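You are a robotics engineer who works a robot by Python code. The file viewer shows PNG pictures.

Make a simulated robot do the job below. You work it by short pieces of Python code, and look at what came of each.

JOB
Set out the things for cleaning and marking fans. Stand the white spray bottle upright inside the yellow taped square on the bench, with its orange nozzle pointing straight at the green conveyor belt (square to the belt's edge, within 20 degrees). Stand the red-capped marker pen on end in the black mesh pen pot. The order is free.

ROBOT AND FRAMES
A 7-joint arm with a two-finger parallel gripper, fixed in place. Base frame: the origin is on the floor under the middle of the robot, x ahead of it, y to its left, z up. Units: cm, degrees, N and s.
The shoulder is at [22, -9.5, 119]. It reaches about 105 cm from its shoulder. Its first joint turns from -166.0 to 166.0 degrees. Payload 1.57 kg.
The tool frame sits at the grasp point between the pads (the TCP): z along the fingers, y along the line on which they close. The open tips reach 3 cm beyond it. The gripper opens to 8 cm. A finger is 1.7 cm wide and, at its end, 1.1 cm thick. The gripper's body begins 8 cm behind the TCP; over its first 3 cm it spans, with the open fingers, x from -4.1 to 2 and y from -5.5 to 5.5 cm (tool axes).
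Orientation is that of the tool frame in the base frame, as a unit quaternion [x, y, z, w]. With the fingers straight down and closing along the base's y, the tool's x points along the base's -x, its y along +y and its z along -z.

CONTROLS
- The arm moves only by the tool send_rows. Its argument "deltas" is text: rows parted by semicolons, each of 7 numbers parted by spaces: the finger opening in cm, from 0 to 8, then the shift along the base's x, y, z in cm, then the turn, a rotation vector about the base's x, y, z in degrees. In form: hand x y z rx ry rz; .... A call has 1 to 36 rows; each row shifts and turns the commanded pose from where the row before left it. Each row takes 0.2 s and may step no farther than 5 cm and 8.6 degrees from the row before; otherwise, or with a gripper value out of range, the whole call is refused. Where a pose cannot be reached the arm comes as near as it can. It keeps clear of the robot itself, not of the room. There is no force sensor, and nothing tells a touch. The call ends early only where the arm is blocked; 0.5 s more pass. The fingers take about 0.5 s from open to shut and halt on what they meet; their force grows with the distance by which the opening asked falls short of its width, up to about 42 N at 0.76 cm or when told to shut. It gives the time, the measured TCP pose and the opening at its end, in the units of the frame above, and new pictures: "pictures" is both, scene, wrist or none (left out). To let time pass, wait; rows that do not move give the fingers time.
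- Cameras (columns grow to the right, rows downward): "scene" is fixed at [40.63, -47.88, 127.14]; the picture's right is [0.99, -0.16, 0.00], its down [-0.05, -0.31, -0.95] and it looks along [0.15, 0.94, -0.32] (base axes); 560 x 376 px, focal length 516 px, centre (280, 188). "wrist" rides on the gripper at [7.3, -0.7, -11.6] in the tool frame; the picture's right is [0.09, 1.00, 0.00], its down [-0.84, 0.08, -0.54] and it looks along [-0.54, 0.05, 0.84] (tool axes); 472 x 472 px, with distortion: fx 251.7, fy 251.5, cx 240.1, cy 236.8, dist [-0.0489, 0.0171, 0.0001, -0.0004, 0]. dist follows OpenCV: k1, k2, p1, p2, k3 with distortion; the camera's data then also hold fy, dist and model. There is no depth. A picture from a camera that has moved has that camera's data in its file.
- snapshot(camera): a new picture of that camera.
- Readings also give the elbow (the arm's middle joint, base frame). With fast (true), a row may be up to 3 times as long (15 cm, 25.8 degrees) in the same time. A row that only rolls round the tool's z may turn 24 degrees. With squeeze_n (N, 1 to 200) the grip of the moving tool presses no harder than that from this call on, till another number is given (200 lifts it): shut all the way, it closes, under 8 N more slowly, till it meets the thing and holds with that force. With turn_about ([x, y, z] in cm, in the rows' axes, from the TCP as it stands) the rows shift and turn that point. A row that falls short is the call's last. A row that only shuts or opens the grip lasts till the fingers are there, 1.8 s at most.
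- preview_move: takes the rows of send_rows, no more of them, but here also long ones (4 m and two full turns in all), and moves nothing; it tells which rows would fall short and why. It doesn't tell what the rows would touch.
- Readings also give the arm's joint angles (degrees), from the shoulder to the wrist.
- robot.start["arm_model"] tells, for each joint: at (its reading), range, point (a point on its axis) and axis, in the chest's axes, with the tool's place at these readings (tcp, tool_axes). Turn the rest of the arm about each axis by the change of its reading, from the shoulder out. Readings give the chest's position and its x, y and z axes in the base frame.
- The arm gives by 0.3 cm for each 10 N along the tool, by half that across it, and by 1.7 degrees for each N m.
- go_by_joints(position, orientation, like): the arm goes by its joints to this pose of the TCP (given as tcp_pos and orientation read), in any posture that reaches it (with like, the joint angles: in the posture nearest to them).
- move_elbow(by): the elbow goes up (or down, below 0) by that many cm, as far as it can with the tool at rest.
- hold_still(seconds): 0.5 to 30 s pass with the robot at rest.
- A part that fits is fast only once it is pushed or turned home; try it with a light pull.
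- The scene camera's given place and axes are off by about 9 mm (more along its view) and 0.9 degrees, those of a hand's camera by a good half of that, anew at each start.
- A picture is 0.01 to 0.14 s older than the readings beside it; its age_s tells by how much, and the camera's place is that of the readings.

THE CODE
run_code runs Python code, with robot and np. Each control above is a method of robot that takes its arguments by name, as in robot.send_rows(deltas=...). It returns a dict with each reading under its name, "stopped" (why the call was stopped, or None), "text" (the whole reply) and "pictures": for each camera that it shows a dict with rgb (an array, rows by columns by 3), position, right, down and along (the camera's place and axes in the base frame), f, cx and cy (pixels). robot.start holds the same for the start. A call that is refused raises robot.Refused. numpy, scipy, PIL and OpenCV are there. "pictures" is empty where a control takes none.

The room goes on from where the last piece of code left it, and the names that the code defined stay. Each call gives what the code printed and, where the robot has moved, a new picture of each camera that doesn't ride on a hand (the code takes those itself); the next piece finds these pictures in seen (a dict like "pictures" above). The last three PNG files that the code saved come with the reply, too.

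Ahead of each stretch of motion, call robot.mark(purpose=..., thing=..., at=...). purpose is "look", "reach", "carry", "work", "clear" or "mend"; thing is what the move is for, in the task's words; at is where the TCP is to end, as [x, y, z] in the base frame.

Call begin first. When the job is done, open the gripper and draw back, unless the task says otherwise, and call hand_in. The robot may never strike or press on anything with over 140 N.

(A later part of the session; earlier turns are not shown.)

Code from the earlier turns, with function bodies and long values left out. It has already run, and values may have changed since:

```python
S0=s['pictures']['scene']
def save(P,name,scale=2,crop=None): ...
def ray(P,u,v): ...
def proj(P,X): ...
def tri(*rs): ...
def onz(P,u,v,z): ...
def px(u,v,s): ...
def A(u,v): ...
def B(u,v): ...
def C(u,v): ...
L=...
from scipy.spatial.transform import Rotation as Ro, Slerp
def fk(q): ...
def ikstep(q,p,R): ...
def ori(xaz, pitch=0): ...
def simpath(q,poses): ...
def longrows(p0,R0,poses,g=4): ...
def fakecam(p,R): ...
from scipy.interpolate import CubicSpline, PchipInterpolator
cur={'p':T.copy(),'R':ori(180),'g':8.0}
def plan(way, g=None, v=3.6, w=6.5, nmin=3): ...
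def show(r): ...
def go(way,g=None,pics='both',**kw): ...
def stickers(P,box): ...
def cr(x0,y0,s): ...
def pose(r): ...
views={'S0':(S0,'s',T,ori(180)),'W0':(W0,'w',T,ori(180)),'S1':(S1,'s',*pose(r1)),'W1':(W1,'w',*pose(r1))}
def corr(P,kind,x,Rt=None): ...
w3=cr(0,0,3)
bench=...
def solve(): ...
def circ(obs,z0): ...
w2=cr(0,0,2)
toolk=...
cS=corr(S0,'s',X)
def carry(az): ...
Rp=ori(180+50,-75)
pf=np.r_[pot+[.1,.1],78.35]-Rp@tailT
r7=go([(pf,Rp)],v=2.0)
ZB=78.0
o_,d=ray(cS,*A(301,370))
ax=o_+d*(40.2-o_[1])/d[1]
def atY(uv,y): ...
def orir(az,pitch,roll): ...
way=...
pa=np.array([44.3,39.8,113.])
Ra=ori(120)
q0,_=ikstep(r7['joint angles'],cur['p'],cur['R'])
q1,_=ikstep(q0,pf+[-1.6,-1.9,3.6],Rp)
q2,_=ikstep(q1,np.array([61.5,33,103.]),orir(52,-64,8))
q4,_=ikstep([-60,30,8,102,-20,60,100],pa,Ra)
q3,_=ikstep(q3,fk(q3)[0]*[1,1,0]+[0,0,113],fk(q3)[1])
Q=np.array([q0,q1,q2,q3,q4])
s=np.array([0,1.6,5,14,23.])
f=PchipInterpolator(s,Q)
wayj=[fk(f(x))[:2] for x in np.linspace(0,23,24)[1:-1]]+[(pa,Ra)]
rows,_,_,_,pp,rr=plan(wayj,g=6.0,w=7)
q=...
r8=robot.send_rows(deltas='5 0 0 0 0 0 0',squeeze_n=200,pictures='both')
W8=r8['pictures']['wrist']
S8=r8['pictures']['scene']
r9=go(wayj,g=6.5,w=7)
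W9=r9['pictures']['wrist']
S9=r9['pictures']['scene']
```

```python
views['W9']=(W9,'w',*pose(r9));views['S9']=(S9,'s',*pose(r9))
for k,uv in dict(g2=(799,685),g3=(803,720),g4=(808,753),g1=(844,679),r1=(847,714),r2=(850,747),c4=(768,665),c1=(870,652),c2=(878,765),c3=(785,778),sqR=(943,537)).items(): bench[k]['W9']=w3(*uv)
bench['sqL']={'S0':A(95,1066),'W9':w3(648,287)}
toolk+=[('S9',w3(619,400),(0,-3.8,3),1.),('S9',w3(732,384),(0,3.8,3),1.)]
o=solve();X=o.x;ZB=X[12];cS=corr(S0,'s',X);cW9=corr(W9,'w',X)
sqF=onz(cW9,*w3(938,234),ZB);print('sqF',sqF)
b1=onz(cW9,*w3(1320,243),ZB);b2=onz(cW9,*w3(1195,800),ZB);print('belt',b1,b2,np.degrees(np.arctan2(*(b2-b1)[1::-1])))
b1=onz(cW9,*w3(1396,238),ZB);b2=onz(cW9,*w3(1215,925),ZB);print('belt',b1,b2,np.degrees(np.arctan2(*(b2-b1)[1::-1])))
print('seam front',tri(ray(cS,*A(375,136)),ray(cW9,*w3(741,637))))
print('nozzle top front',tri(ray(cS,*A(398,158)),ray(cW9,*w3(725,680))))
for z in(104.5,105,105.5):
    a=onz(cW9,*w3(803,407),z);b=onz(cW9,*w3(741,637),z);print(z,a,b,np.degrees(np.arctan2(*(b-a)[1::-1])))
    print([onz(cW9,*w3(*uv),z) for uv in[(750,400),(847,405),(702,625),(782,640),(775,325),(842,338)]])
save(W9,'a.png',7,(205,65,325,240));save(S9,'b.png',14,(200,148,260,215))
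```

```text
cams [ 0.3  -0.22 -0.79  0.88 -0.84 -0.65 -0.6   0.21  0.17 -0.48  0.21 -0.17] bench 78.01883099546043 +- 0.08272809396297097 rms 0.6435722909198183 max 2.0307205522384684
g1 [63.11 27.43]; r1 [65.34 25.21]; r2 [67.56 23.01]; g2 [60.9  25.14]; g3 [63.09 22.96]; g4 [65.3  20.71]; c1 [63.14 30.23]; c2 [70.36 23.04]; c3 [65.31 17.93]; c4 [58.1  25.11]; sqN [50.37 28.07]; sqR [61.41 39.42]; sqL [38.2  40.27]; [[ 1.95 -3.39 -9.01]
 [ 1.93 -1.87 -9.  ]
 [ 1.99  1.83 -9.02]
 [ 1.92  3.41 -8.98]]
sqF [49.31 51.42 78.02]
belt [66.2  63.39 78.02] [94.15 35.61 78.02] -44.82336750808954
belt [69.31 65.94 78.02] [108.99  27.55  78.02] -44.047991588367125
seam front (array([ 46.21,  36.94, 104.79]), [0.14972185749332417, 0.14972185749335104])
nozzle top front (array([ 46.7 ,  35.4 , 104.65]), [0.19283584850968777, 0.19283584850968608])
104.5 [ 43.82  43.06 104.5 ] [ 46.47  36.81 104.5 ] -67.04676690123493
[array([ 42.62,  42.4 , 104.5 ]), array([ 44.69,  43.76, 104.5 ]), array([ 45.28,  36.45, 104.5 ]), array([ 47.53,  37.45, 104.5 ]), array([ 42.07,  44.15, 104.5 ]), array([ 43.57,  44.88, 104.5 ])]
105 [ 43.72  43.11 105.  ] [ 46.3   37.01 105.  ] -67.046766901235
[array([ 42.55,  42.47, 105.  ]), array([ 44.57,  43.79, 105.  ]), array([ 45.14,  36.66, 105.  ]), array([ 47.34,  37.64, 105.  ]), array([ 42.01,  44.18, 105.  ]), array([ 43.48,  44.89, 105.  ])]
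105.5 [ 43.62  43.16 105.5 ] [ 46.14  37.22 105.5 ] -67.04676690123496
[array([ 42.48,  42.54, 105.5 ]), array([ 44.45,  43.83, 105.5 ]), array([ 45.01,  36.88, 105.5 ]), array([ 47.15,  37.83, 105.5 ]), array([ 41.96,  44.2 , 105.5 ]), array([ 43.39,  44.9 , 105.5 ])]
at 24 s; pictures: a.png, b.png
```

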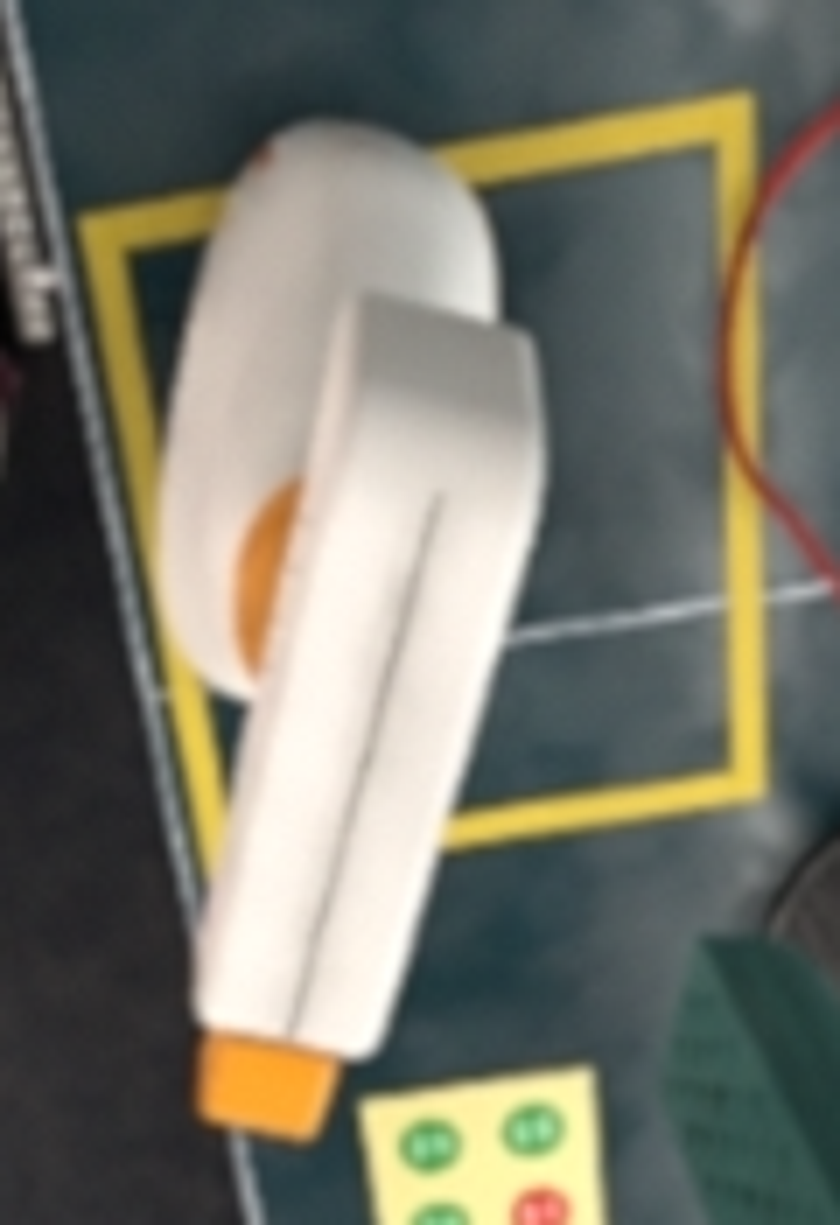

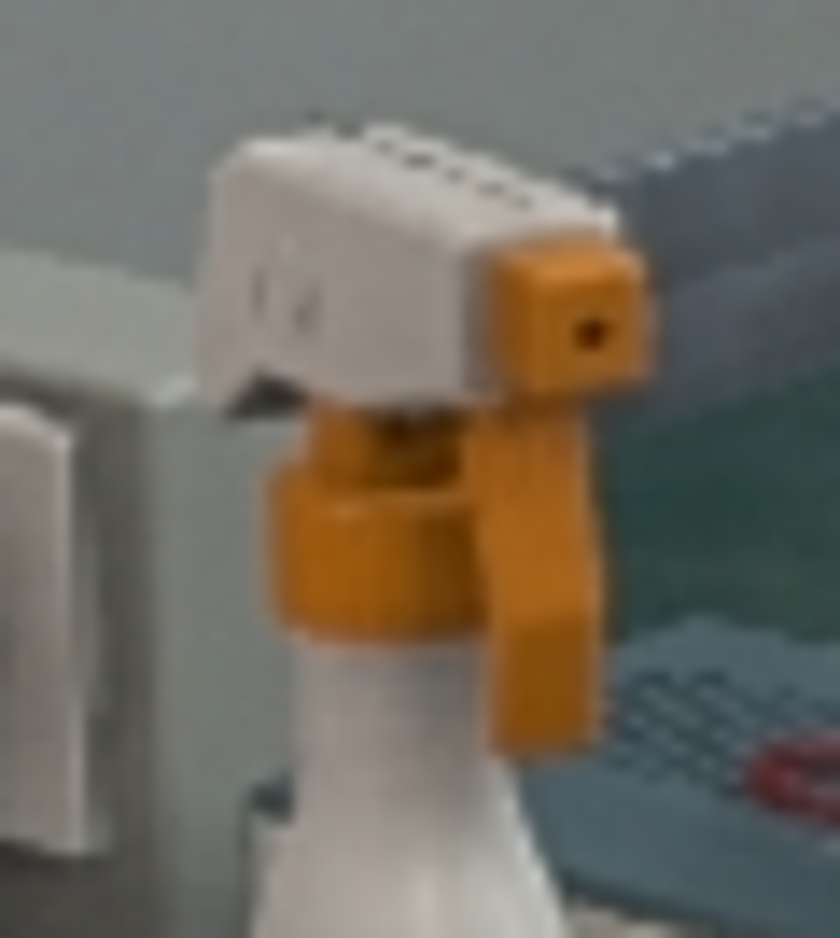

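```python
n=np.array([np.cos(np.radians(-67)),np.sin(np.radians(-67)),0]);t_=np.array([-n[1],n[0],0]);h0=np.array([43.76,43.09,0])
loc=lambda P:np.array([(P-h0)@n,(P-h0)@t_,P[2]])
e7=cr(205,65,7)
print('base outline (scene)',[loc(onz(cS,*A(*uv),ZB+.15)) for uv in[(200,1030),(240,1075),(300,1112),(375,1128),(430,1115),(466,1088)]])
for z in(82,86,89):print(z,[loc(onz(cW9,*e7(*uv),z)) for uv in[(330,120),(260,155),(430,145),(497,270),(195,320),(160,540),(200,670),(245,695)]])
print('collar',[loc(onz(cW9,*e7(*uv),100.3)) for uv in[(300,480),(250,530),(235,590),(245,650),(260,680)]])
o_,d=ray(cS,*A(301,370));k=((h0-o_)@t_)/(d@t_);print('neck',loc(o_+k*d))
sq=np.mean([[50.37,28.07],[61.41,39.42],[38.2,40.27],sqF[:2]],0);print(sq)
```

```text
base outline (scene) [array([ 0.47, -3.14, 78.17]), array([ 3.27, -3.23, 78.17]), array([ 5.85, -2.68, 78.17]), array([ 7.59, -1.34, 78.17]), array([ 7.73,  0.21, 78.17]), array([ 6.98,  1.7 , 78.17])]
82 [array([-2.83, -1.07, 82.  ]), array([-1.88, -2.35, 82.  ]), array([-2.85,  1.09, 82.  ]), array([-0.88,  3.15, 82.  ]), array([ 1.55, -3.04, 82.  ]), array([ 6.34, -2.88, 82.  ]), array([ 9.13, -1.34, 82.  ]), array([ 9.49, -0.14, 82.  ])]
86 [array([-2.89, -1.23, 86.  ]), array([-2.03, -2.4 , 86.  ]), array([-2.91,  0.73, 86.  ]), array([-1.12,  2.6 , 86.  ]), array([ 1.08, -3.02, 86.  ]), array([ 5.42, -2.88, 86.  ]), array([ 7.95, -1.48, 86.  ]), array([ 8.28, -0.39, 86.  ])]
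89 [array([-2.93, -1.36, 89.  ]), array([-2.14, -2.43, 89.  ]), array([-2.95,  0.45, 89.  ]), array([-1.3 ,  2.18, 89.  ]), array([ 0.73, -3.  , 89.  ]), array([ 4.74, -2.87, 89.  ]), array([ 7.07, -1.59, 89.  ]), array([ 7.37, -0.58, 89.  ])]
collar [array([  1.  ,  -1.21, 100.3 ]), array([  1.76,  -1.71, 100.3 ]), array([  2.57,  -1.73, 100.3 ]), array([  3.34,  -1.42, 100.3 ]), array([  3.7 ,  -1.13, 100.3 ])]
neck [ 1.41  0.   97.16]
[49.82 39.79]
at 24 s; pictures: none, as the robot has not moved
```

```python
pb=h0+2.35*n-0.1*t_+[0,0,104.6];Rb=ori(113)
robot.mark(purpose='reach',thing='white spray bottle',at=[float(a) for a in pb])
r10=go([(pb+[0,0,4],Rb),(pb,Rb)],g=5.5,v=2.4)
W10=r10['pictures']['wrist'];S10=r10['pictures']['scene'];save(W10,'a.png',2);save(S10,'b.png',5,(160,90,340,335))
```

```text
{'stopped': None, 'time': 25.2, 'tcp_pos': [44.39, 40.8, 104.72], 'orientation': [0.552, 0.834, 0.0, -0.001], 'grip_width': 5.49, 'joint angles': [-87.7, 35.3, -28.8, 106.7, 10.4, 51.2, 99.2], 'elbow': [25.15, 18.51, 152.46]}
err [-0.2  -0.09  0.12] [0.06 0.1  0.  ]
at 25 s; pictures: scene, a.png, b.png
```

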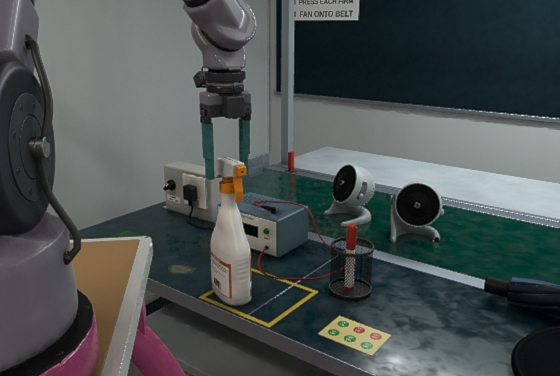

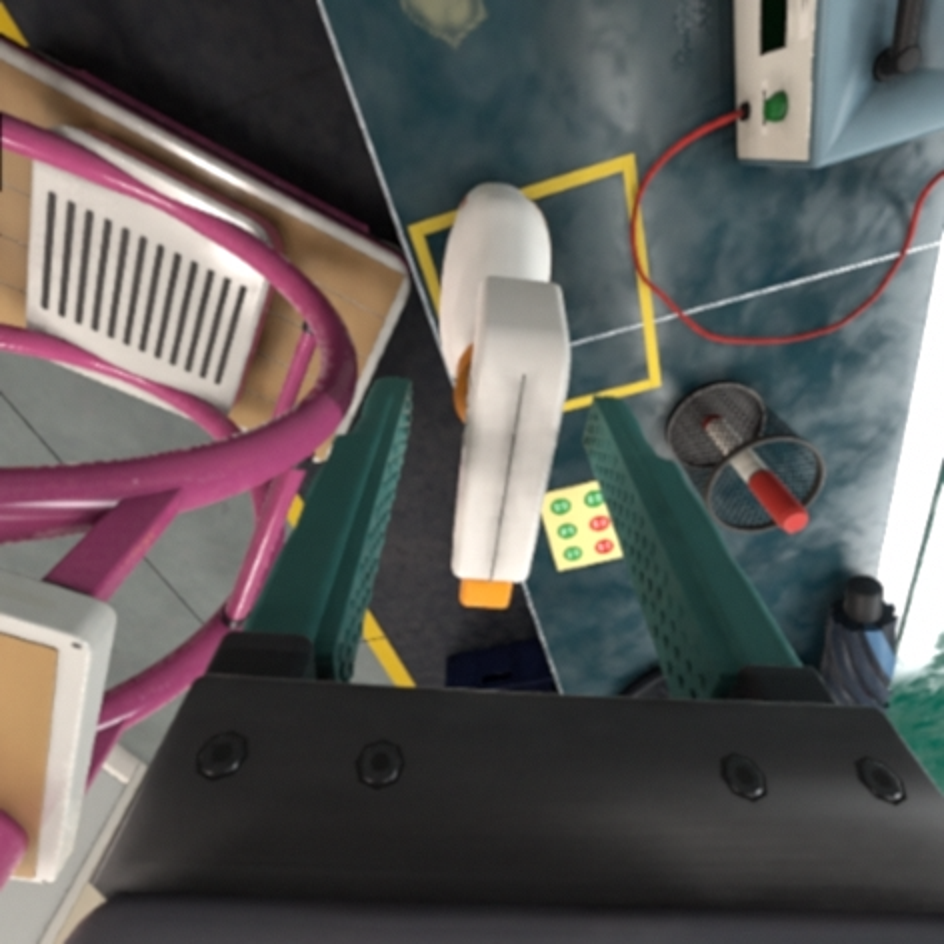

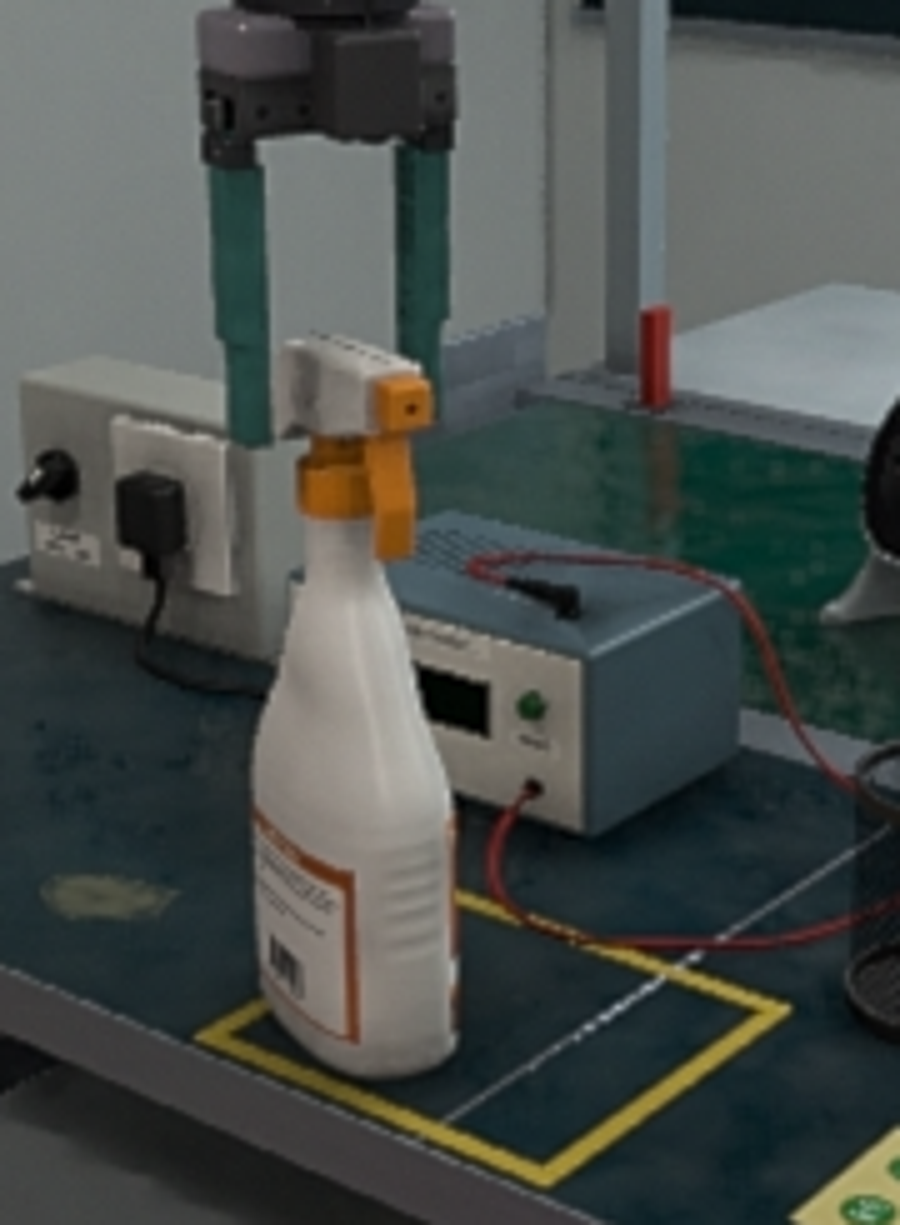

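```python
cW10=corr(W10,'w',X);p10,R10=pose(r10)
for uv in[(524,375),(491,580)]: print(R10.T@(onz(cW10,*w2(*uv),104.8)-p10))
r11=robot.send_rows(deltas='0 0 0 0 0 0 0',pictures='both');show(r11);cur['g']=0
W11=r11['pictures']['wrist'];S11=r11['pictures']['scene'];save(W11,'a.png',2);save(S11,'b.png',5,(160,90,340,335))
```

```text
[ 2.46  0.36 -0.08]
[-4.37  0.33 -0.09]
{'stopped': None, 'time': 26.2, 'tcp_pos': [44.34, 40.83, 104.7], 'orientation': [0.551, 0.834, 0.002, -0.001], 'grip_width': 2.35, 'joint angles': [-87.8, 35.2, -28.9, 106.8, 10.5, 50.9, 99.5], 'elbow': [25.05, 18.35, 152.44]}
at 26 s; pictures: scene, a.png, b.png
```

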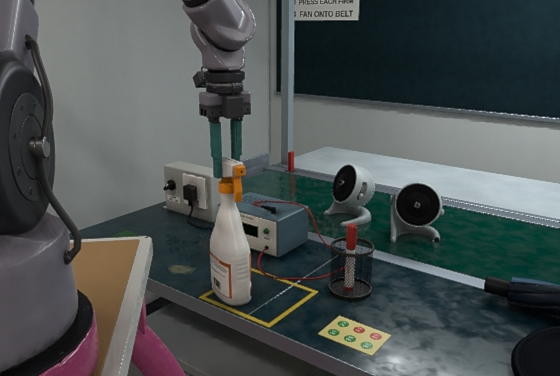

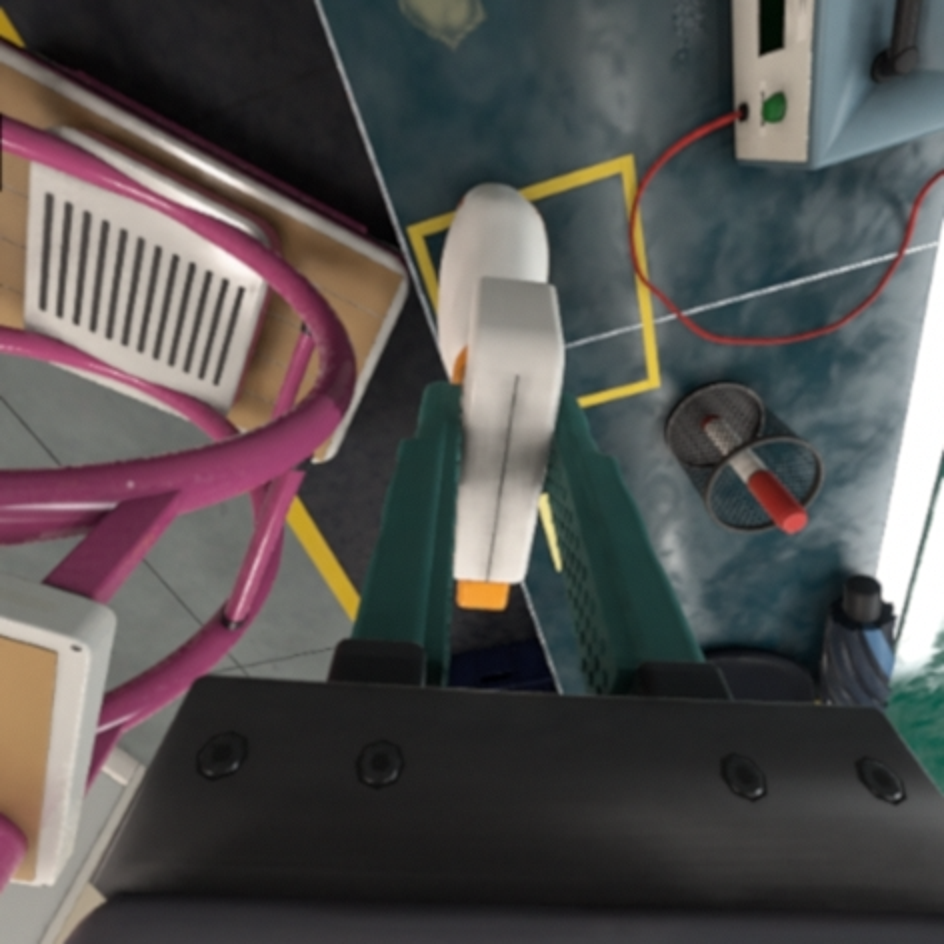

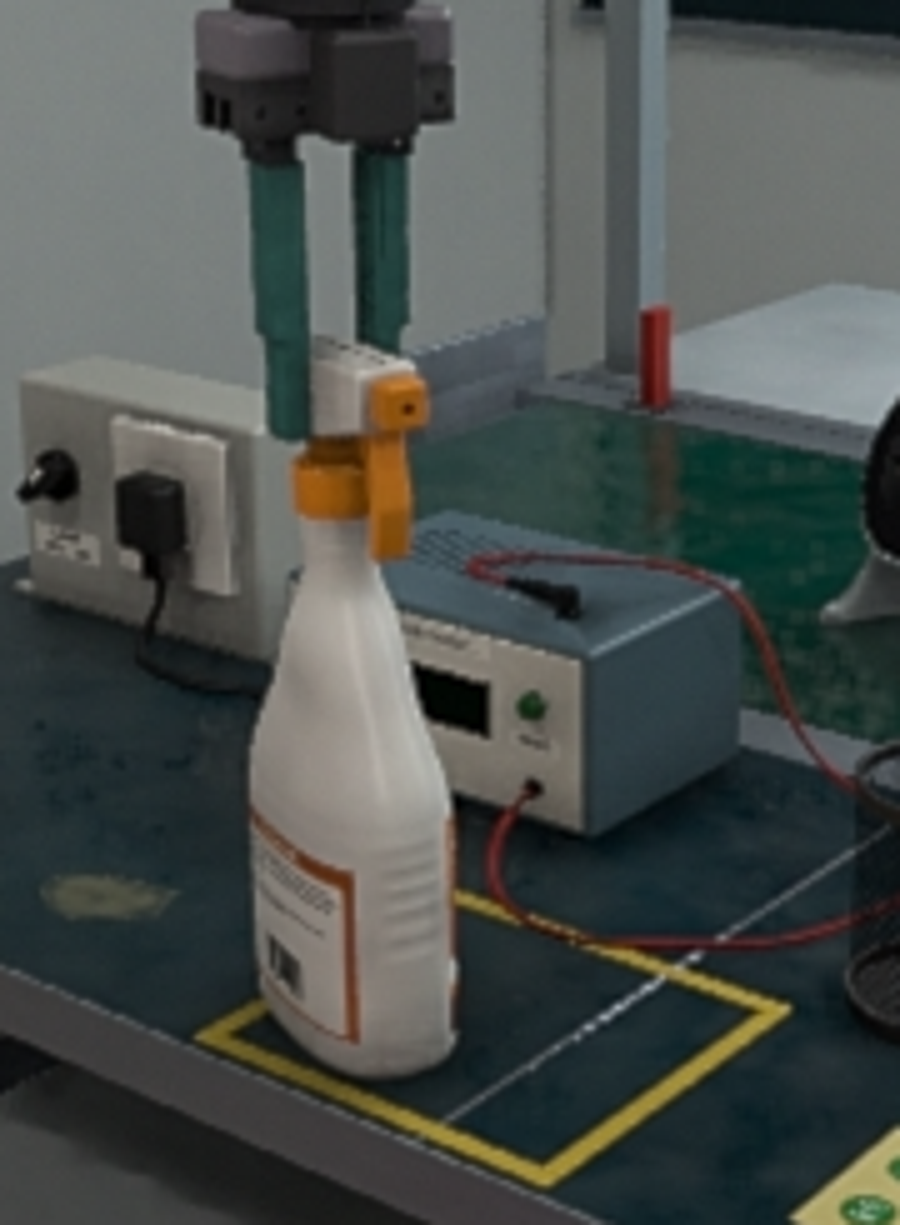

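```python
pt=np.r_[sq-0.15*np.array([.707,.707]),104.6];Rt=ori(225.3)
way=[(pb+[0.1,0,2.2],Rb),(pb*.5+pt*.5+[0,0,3.3],ori(165)),(pt+[0,0,2.7],ori(220)),(pt+[0,0,1.3],Rt)]
robot.mark(purpose='carry',thing='white spray bottle',at=[float(a) for a in pt])
r12=go(way,v=1.5,w=6.5)
W12=r12['pictures']['wrist'];S12=r12['pictures']['scene'];save(W12,'a.png',3);save(S12,'b.png',5,(180,90,380,335))
```

```text
{'stopped': None, 'time': 30.9, 'tcp_pos': [49.53, 39.67, 105.83], 'orientation': [-0.382, 0.924, 0.0, -0.002], 'grip_width': 2.36, 'joint angles': [-61.0, 32.4, -0.2, 103.7, -13.2, 51.3, 2.1], 'elbow': [34.91, 13.66, 153.23]}
err [-0.19 -0.02 -0.07] [-0.09  0.21 -0.38]
at 31 s; pictures: scene, a.png, b.png
```

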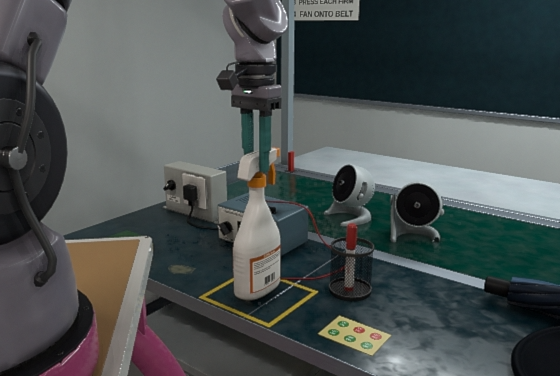

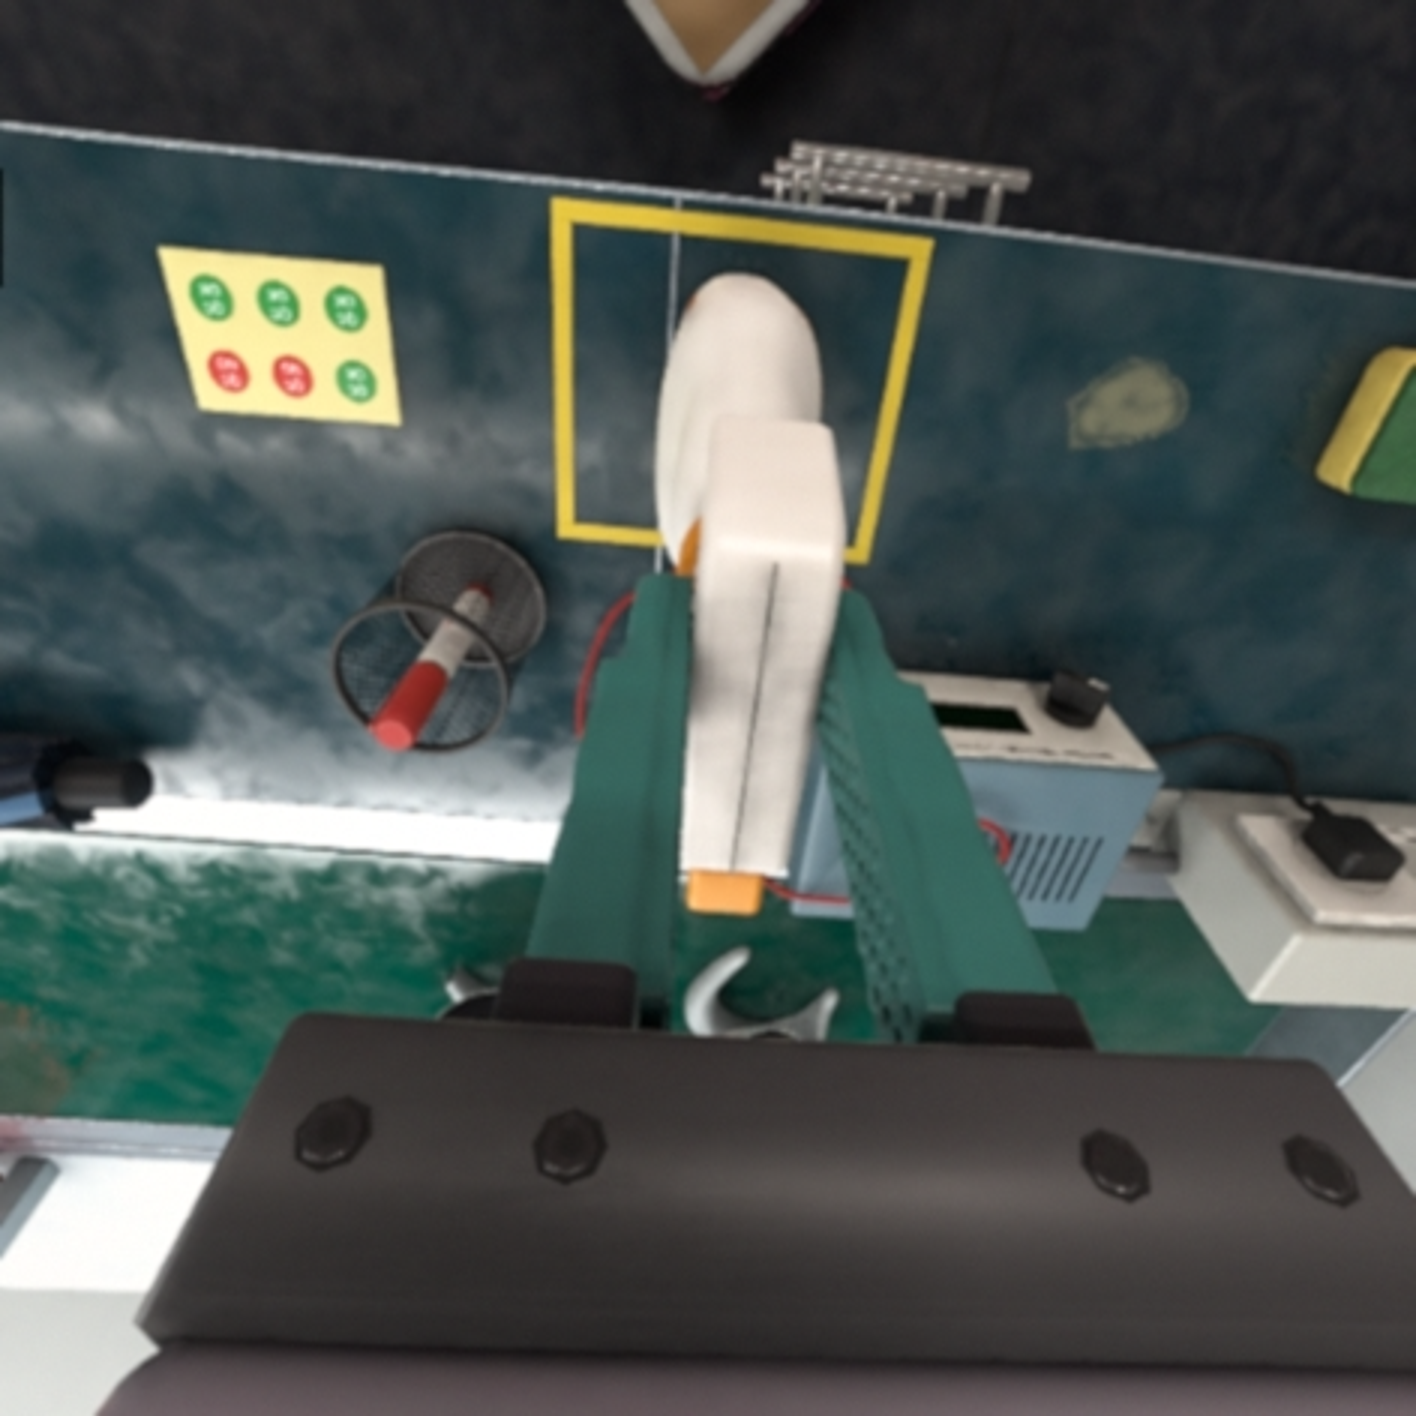

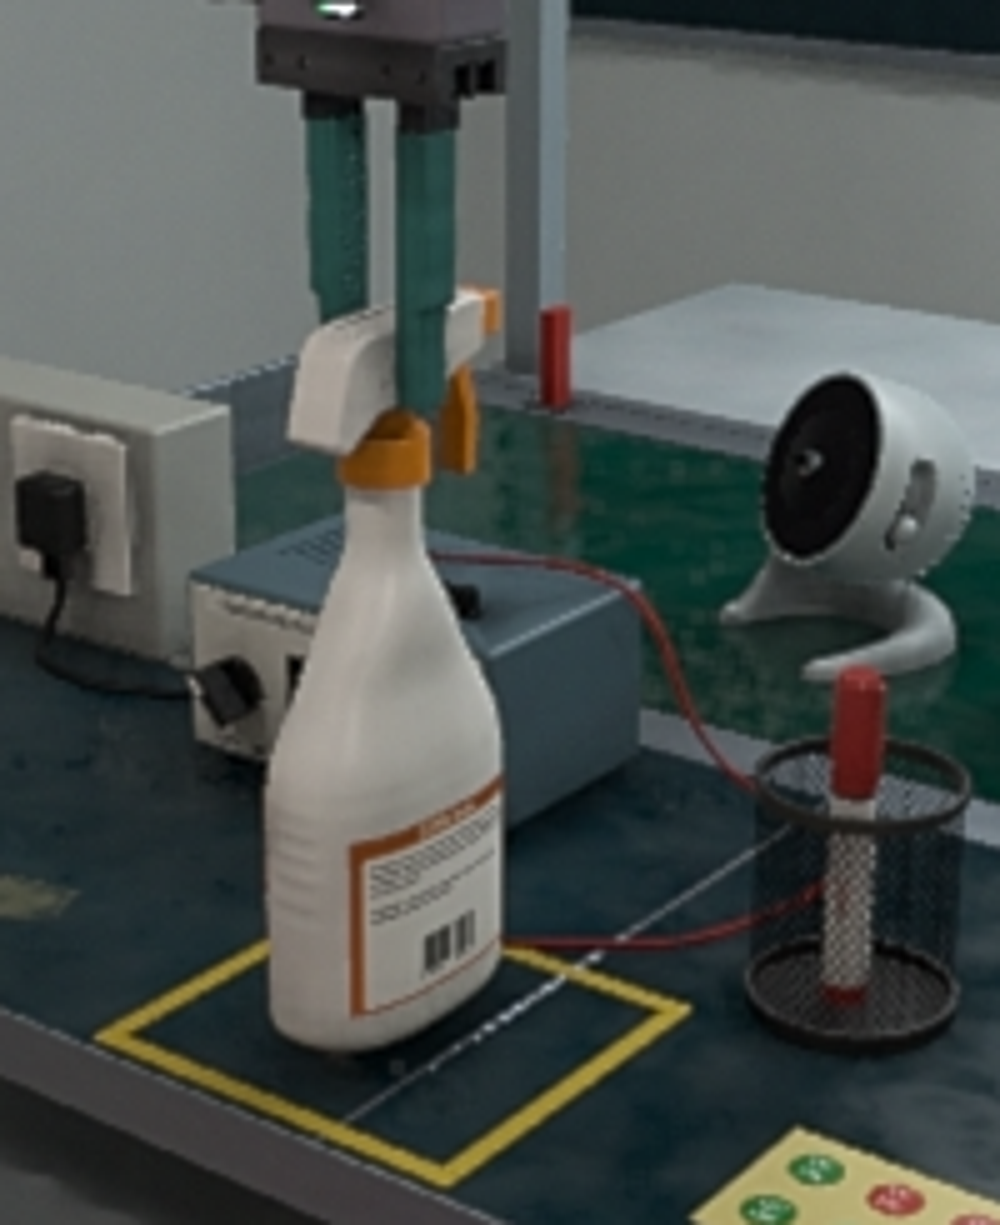

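```python
r13=go([(pt+[0.1,0.05,-0.12],Rt)],v=0.6)
W13=r13['pictures']['wrist'];S13=r13['pictures']['scene'];save(W13,'a.png',2);save(S13,'b.png',5,(180,90,380,335))
```

```text
{'stopped': None, 'time': 32.0, 'tcp_pos': [49.59, 39.79, 104.7], 'orientation': [-0.386, 0.922, -0.001, -0.002], 'grip_width': 2.36, 'joint angles': [-60.9, 33.6, -0.1, 103.9, -12.9, 49.7, 2.2], 'elbow': [35.3, 14.36, 153.16]}
err [-0.23  0.05  0.22] [-0.19  0.17  0.13]
at 32 s; pictures: scene, a.png, b.png
```

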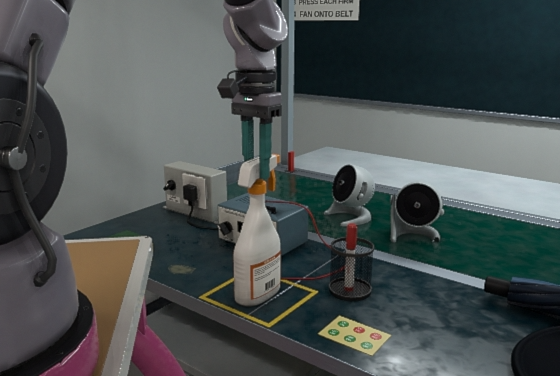

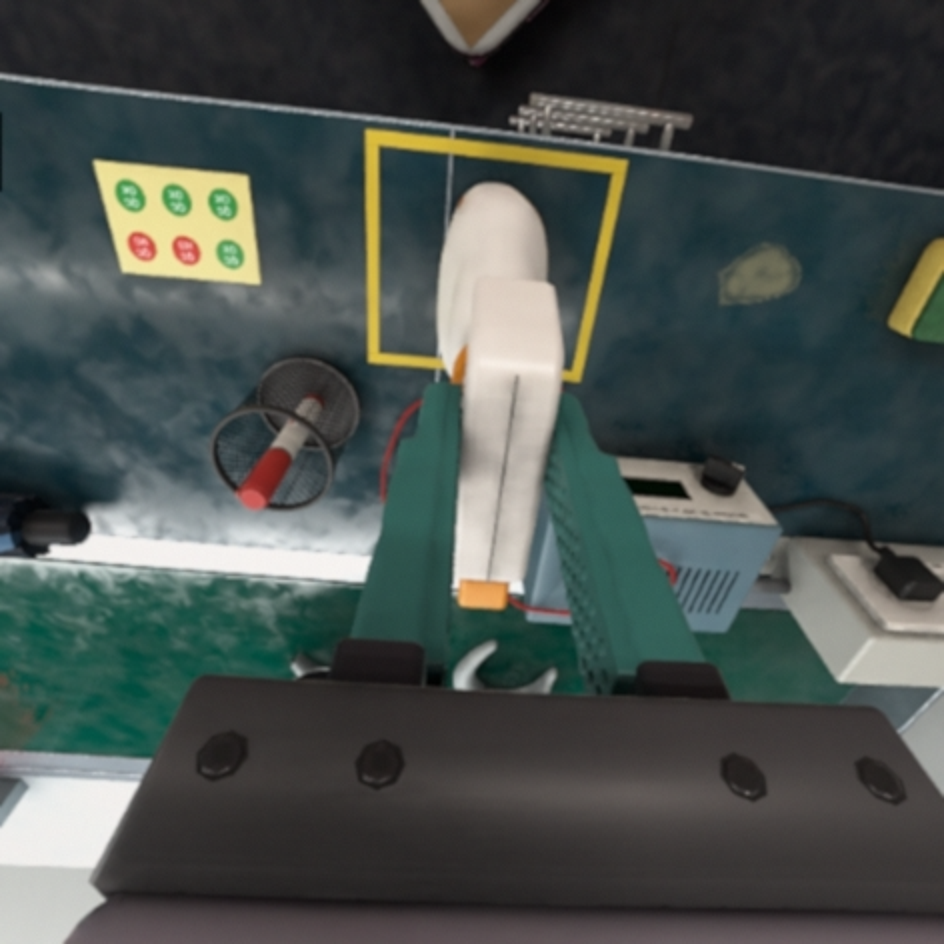

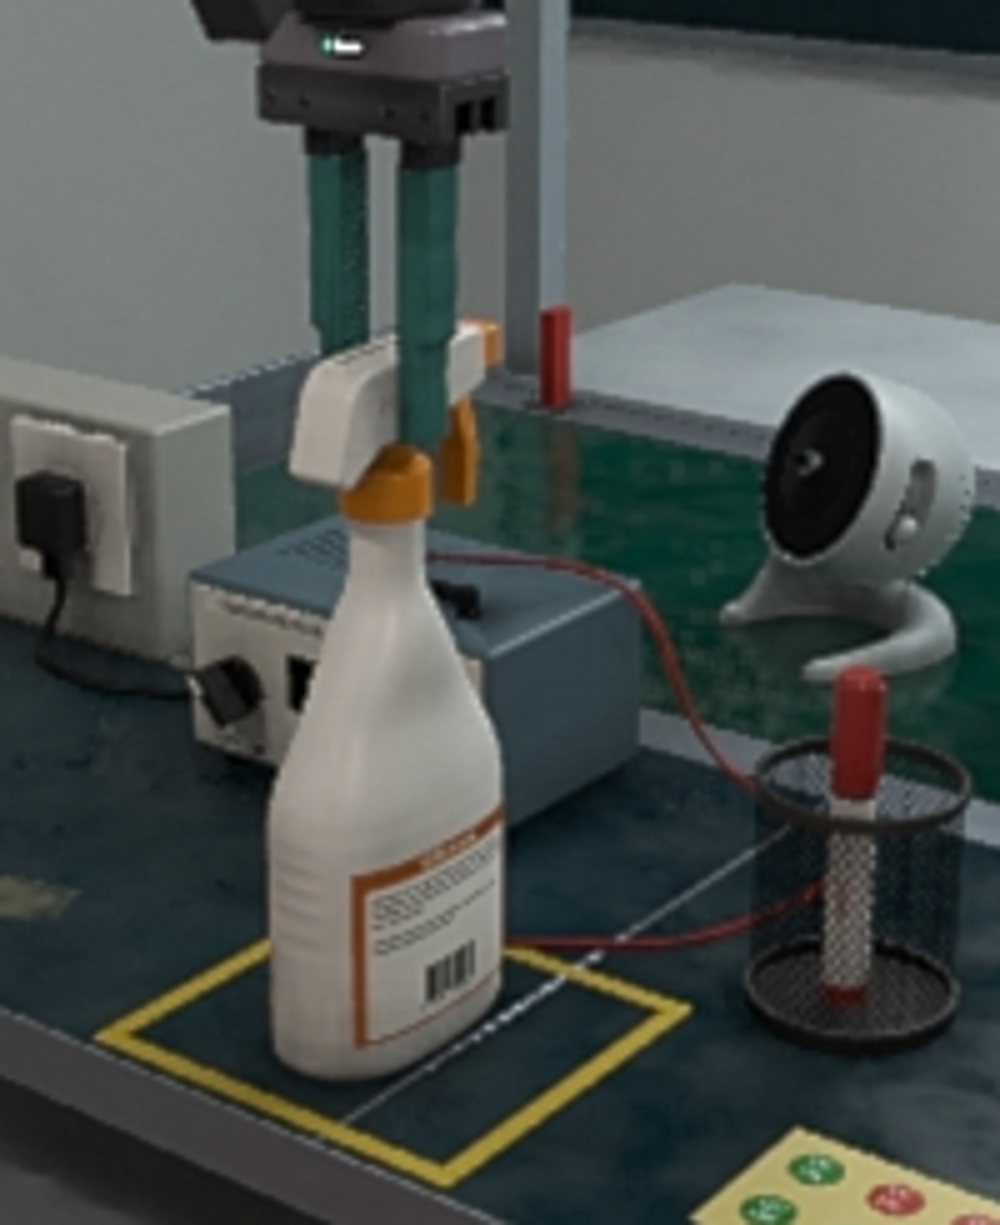

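```python
pe=pt+[-2.5,-3.5,14]
robot.mark(purpose='clear',thing='white spray bottle',at=[float(a) for a in pe])
rows,p,R,g,_,_=plan([(cur['p']+[0,0,6],Rt),(pe,Rt)],g=8.0,v=3.0)
rows='8 0 0 0 0 0 0; '+rows
print(robot.preview_move(deltas=rows)['text'])
r14=robot.send_rows(deltas=rows,pictures='both');show(r14);cur.update(p=p,R=R,g=g)
W14=r14['pictures']['wrist'];S14=r14['pictures']['scene'];save(W14,'a.png',3);save(S14,'b.png',3)
```

```text
every row is in reach
{'stopped': None, 'time': 35.4, 'tcp_pos': [46.93, 36.11, 118.63], 'orientation': [-0.387, 0.922, -0.001, 0.001], 'grip_width': 7.98, 'joint angles': [-61.1, 18.3, 0.4, 104.9, -18.5, 66.6, -1.9], 'elbow': [30.54, 5.83, 159.04]}
at 35 s; pictures: scene, a.png, b.png
```

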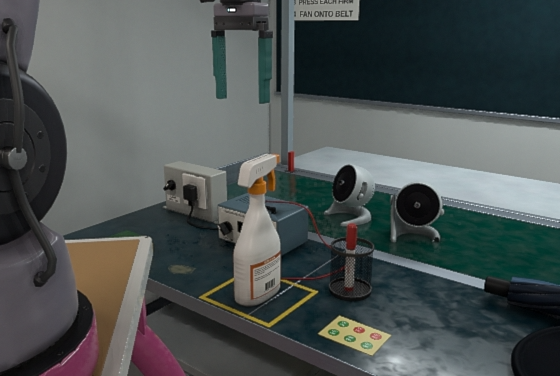

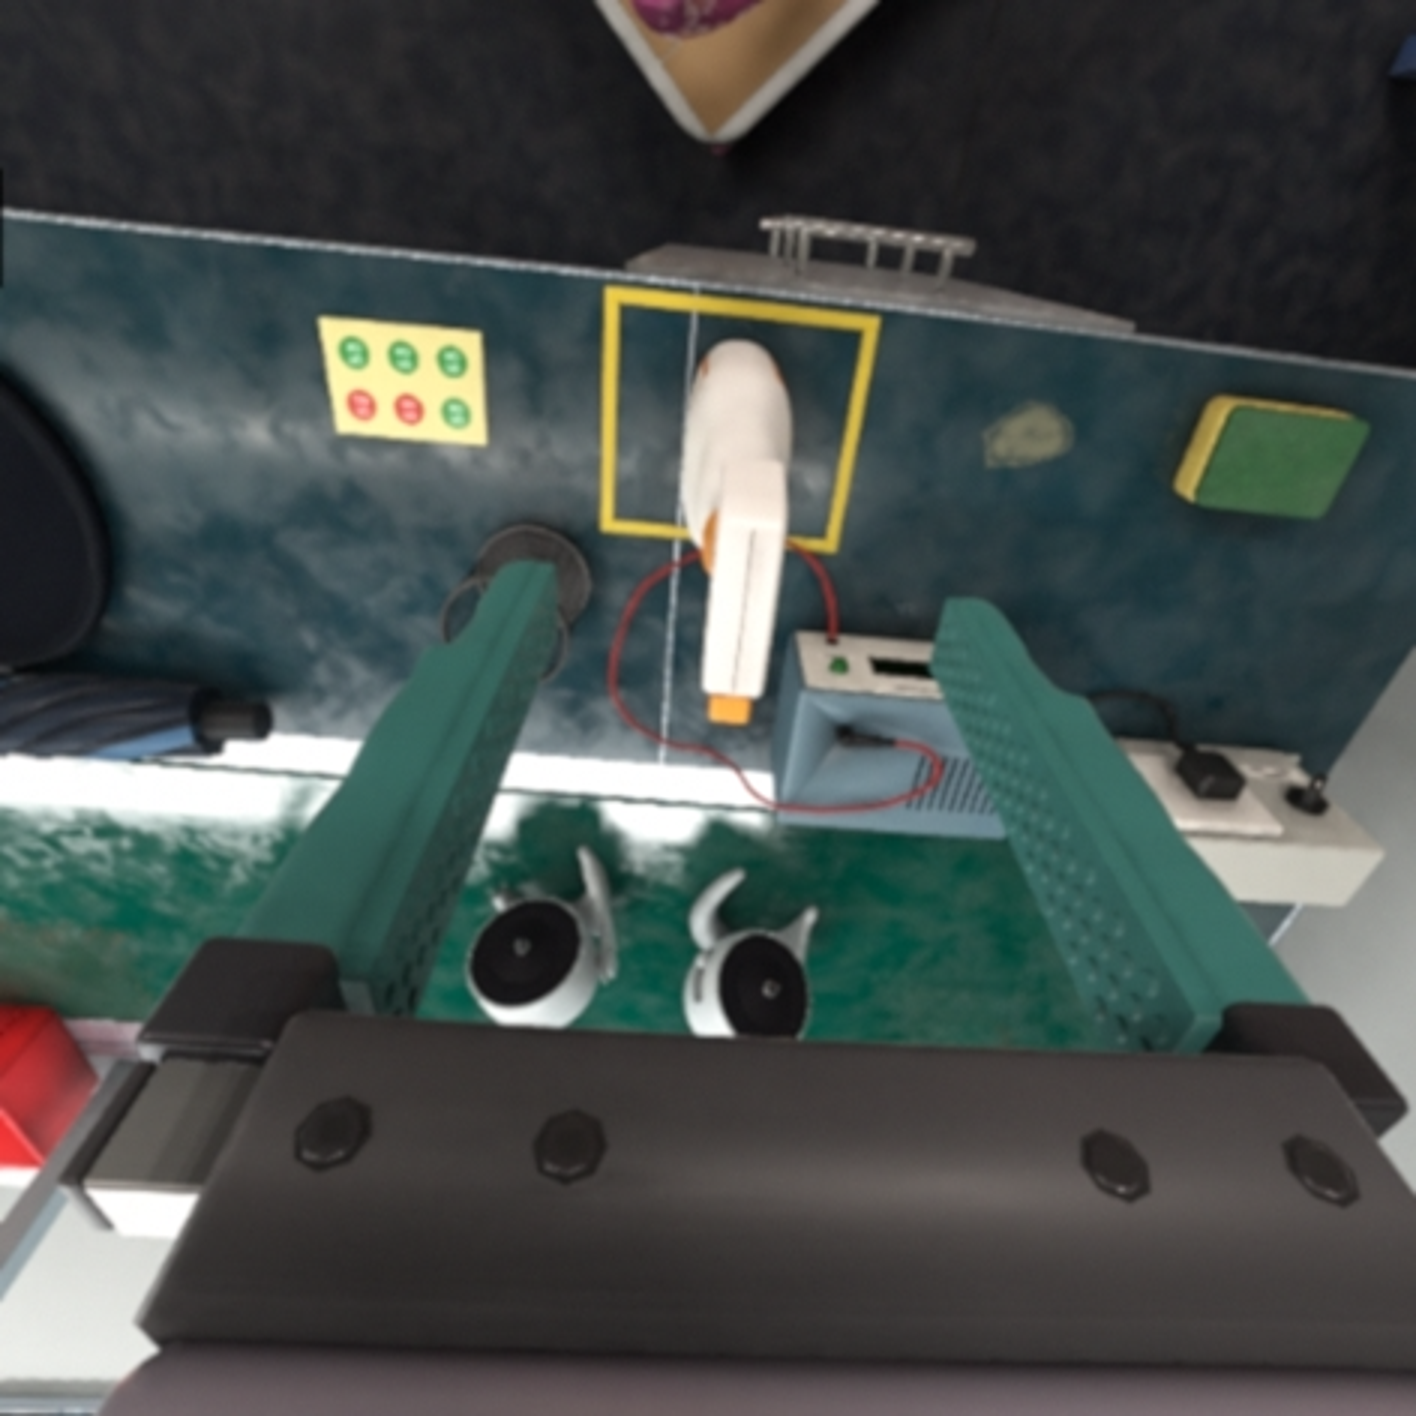

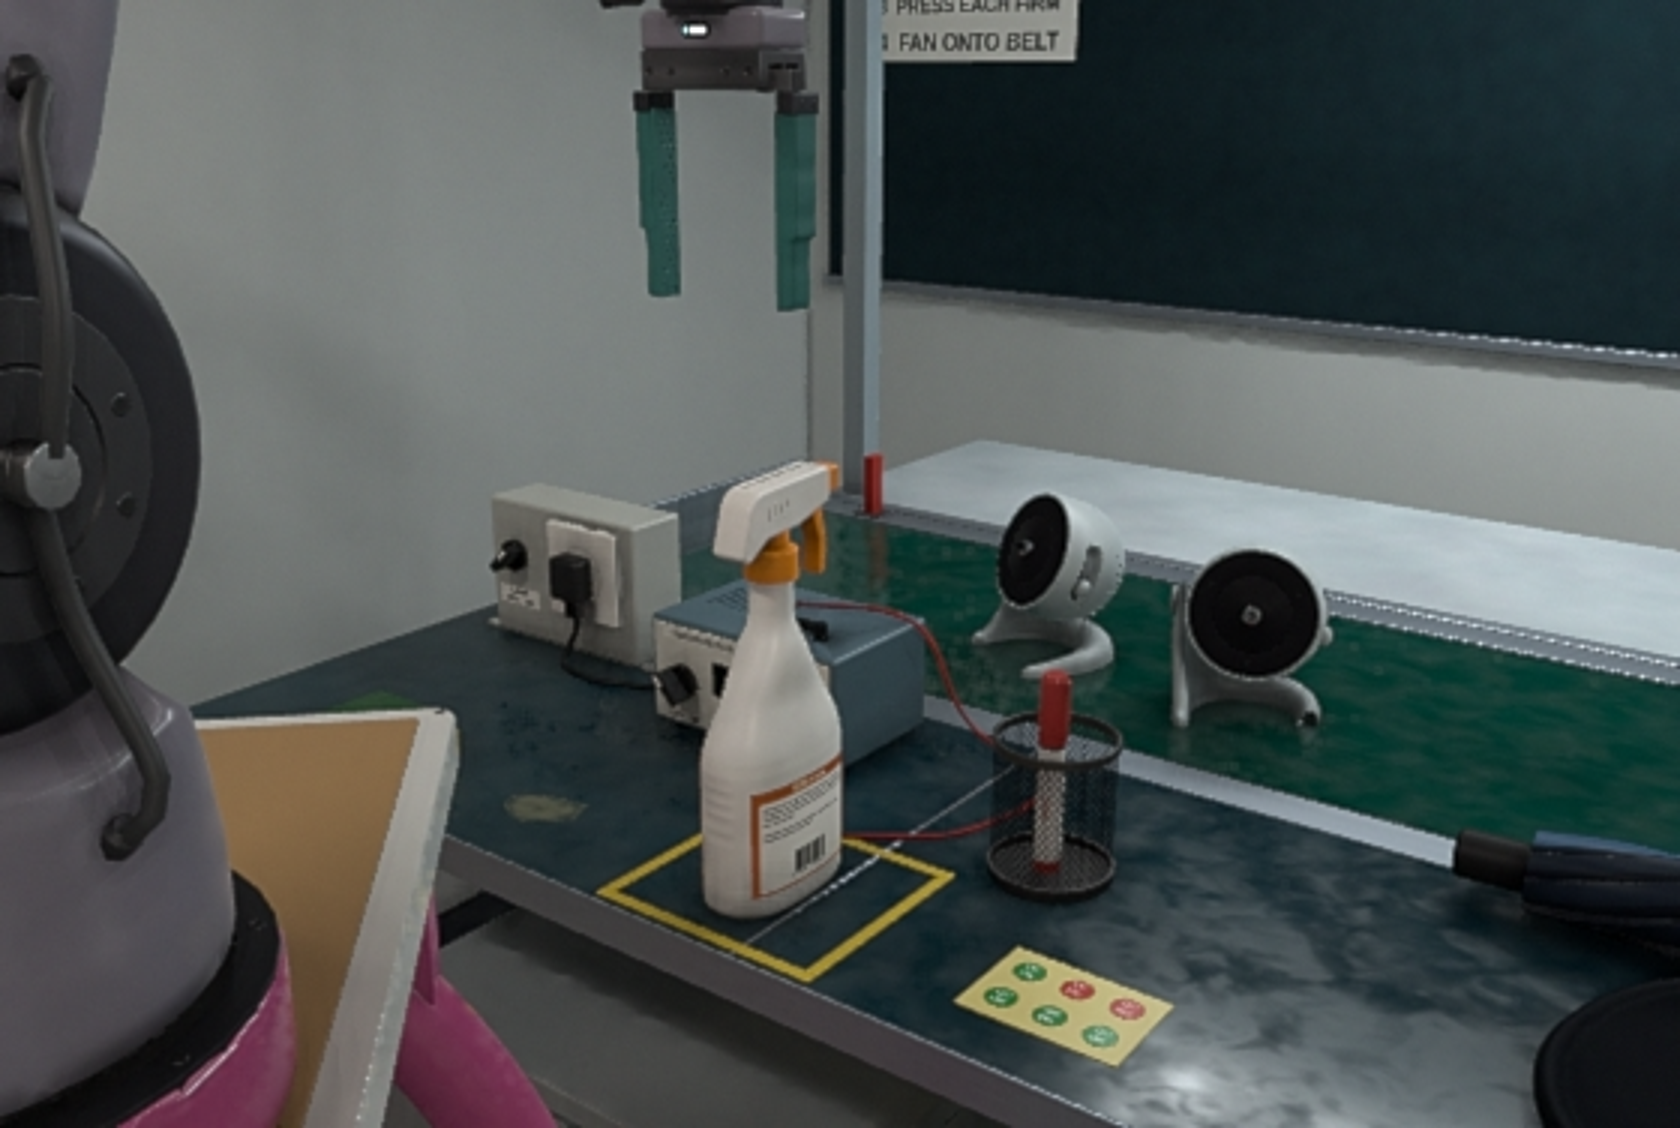

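```python
c=corr(W14,'w',X)
a=onz(c,*w3(752,530),104.8);b=onz(c,*w3(735,692),104.8);na=np.degrees(np.arctan2(*(b-a)[1::-1]))
e1=onz(c,*w3(60,758),ZB);e2=onz(c,*w3(770,811),ZB);ea=np.degrees(np.arctan2(*(e1-e2)[1::-1]))
axis=a+2.4*(b-a)/np.linalg.norm(b-a)
print('nozzle',na,'belt edge',ea,'off square by',na-ea-90,'axis',axis,'square',sq)
```

```text
nozzle 46.333425605118556 belt edge -44.45762798927798 off square by 0.7910535943965442 axis [ 49.56  39.66 104.8 ] square [49.82 39.79]
at 35 s; pictures: none, as the robot has not moved
```

Request:
hand_in()

```text
Handed in.
```

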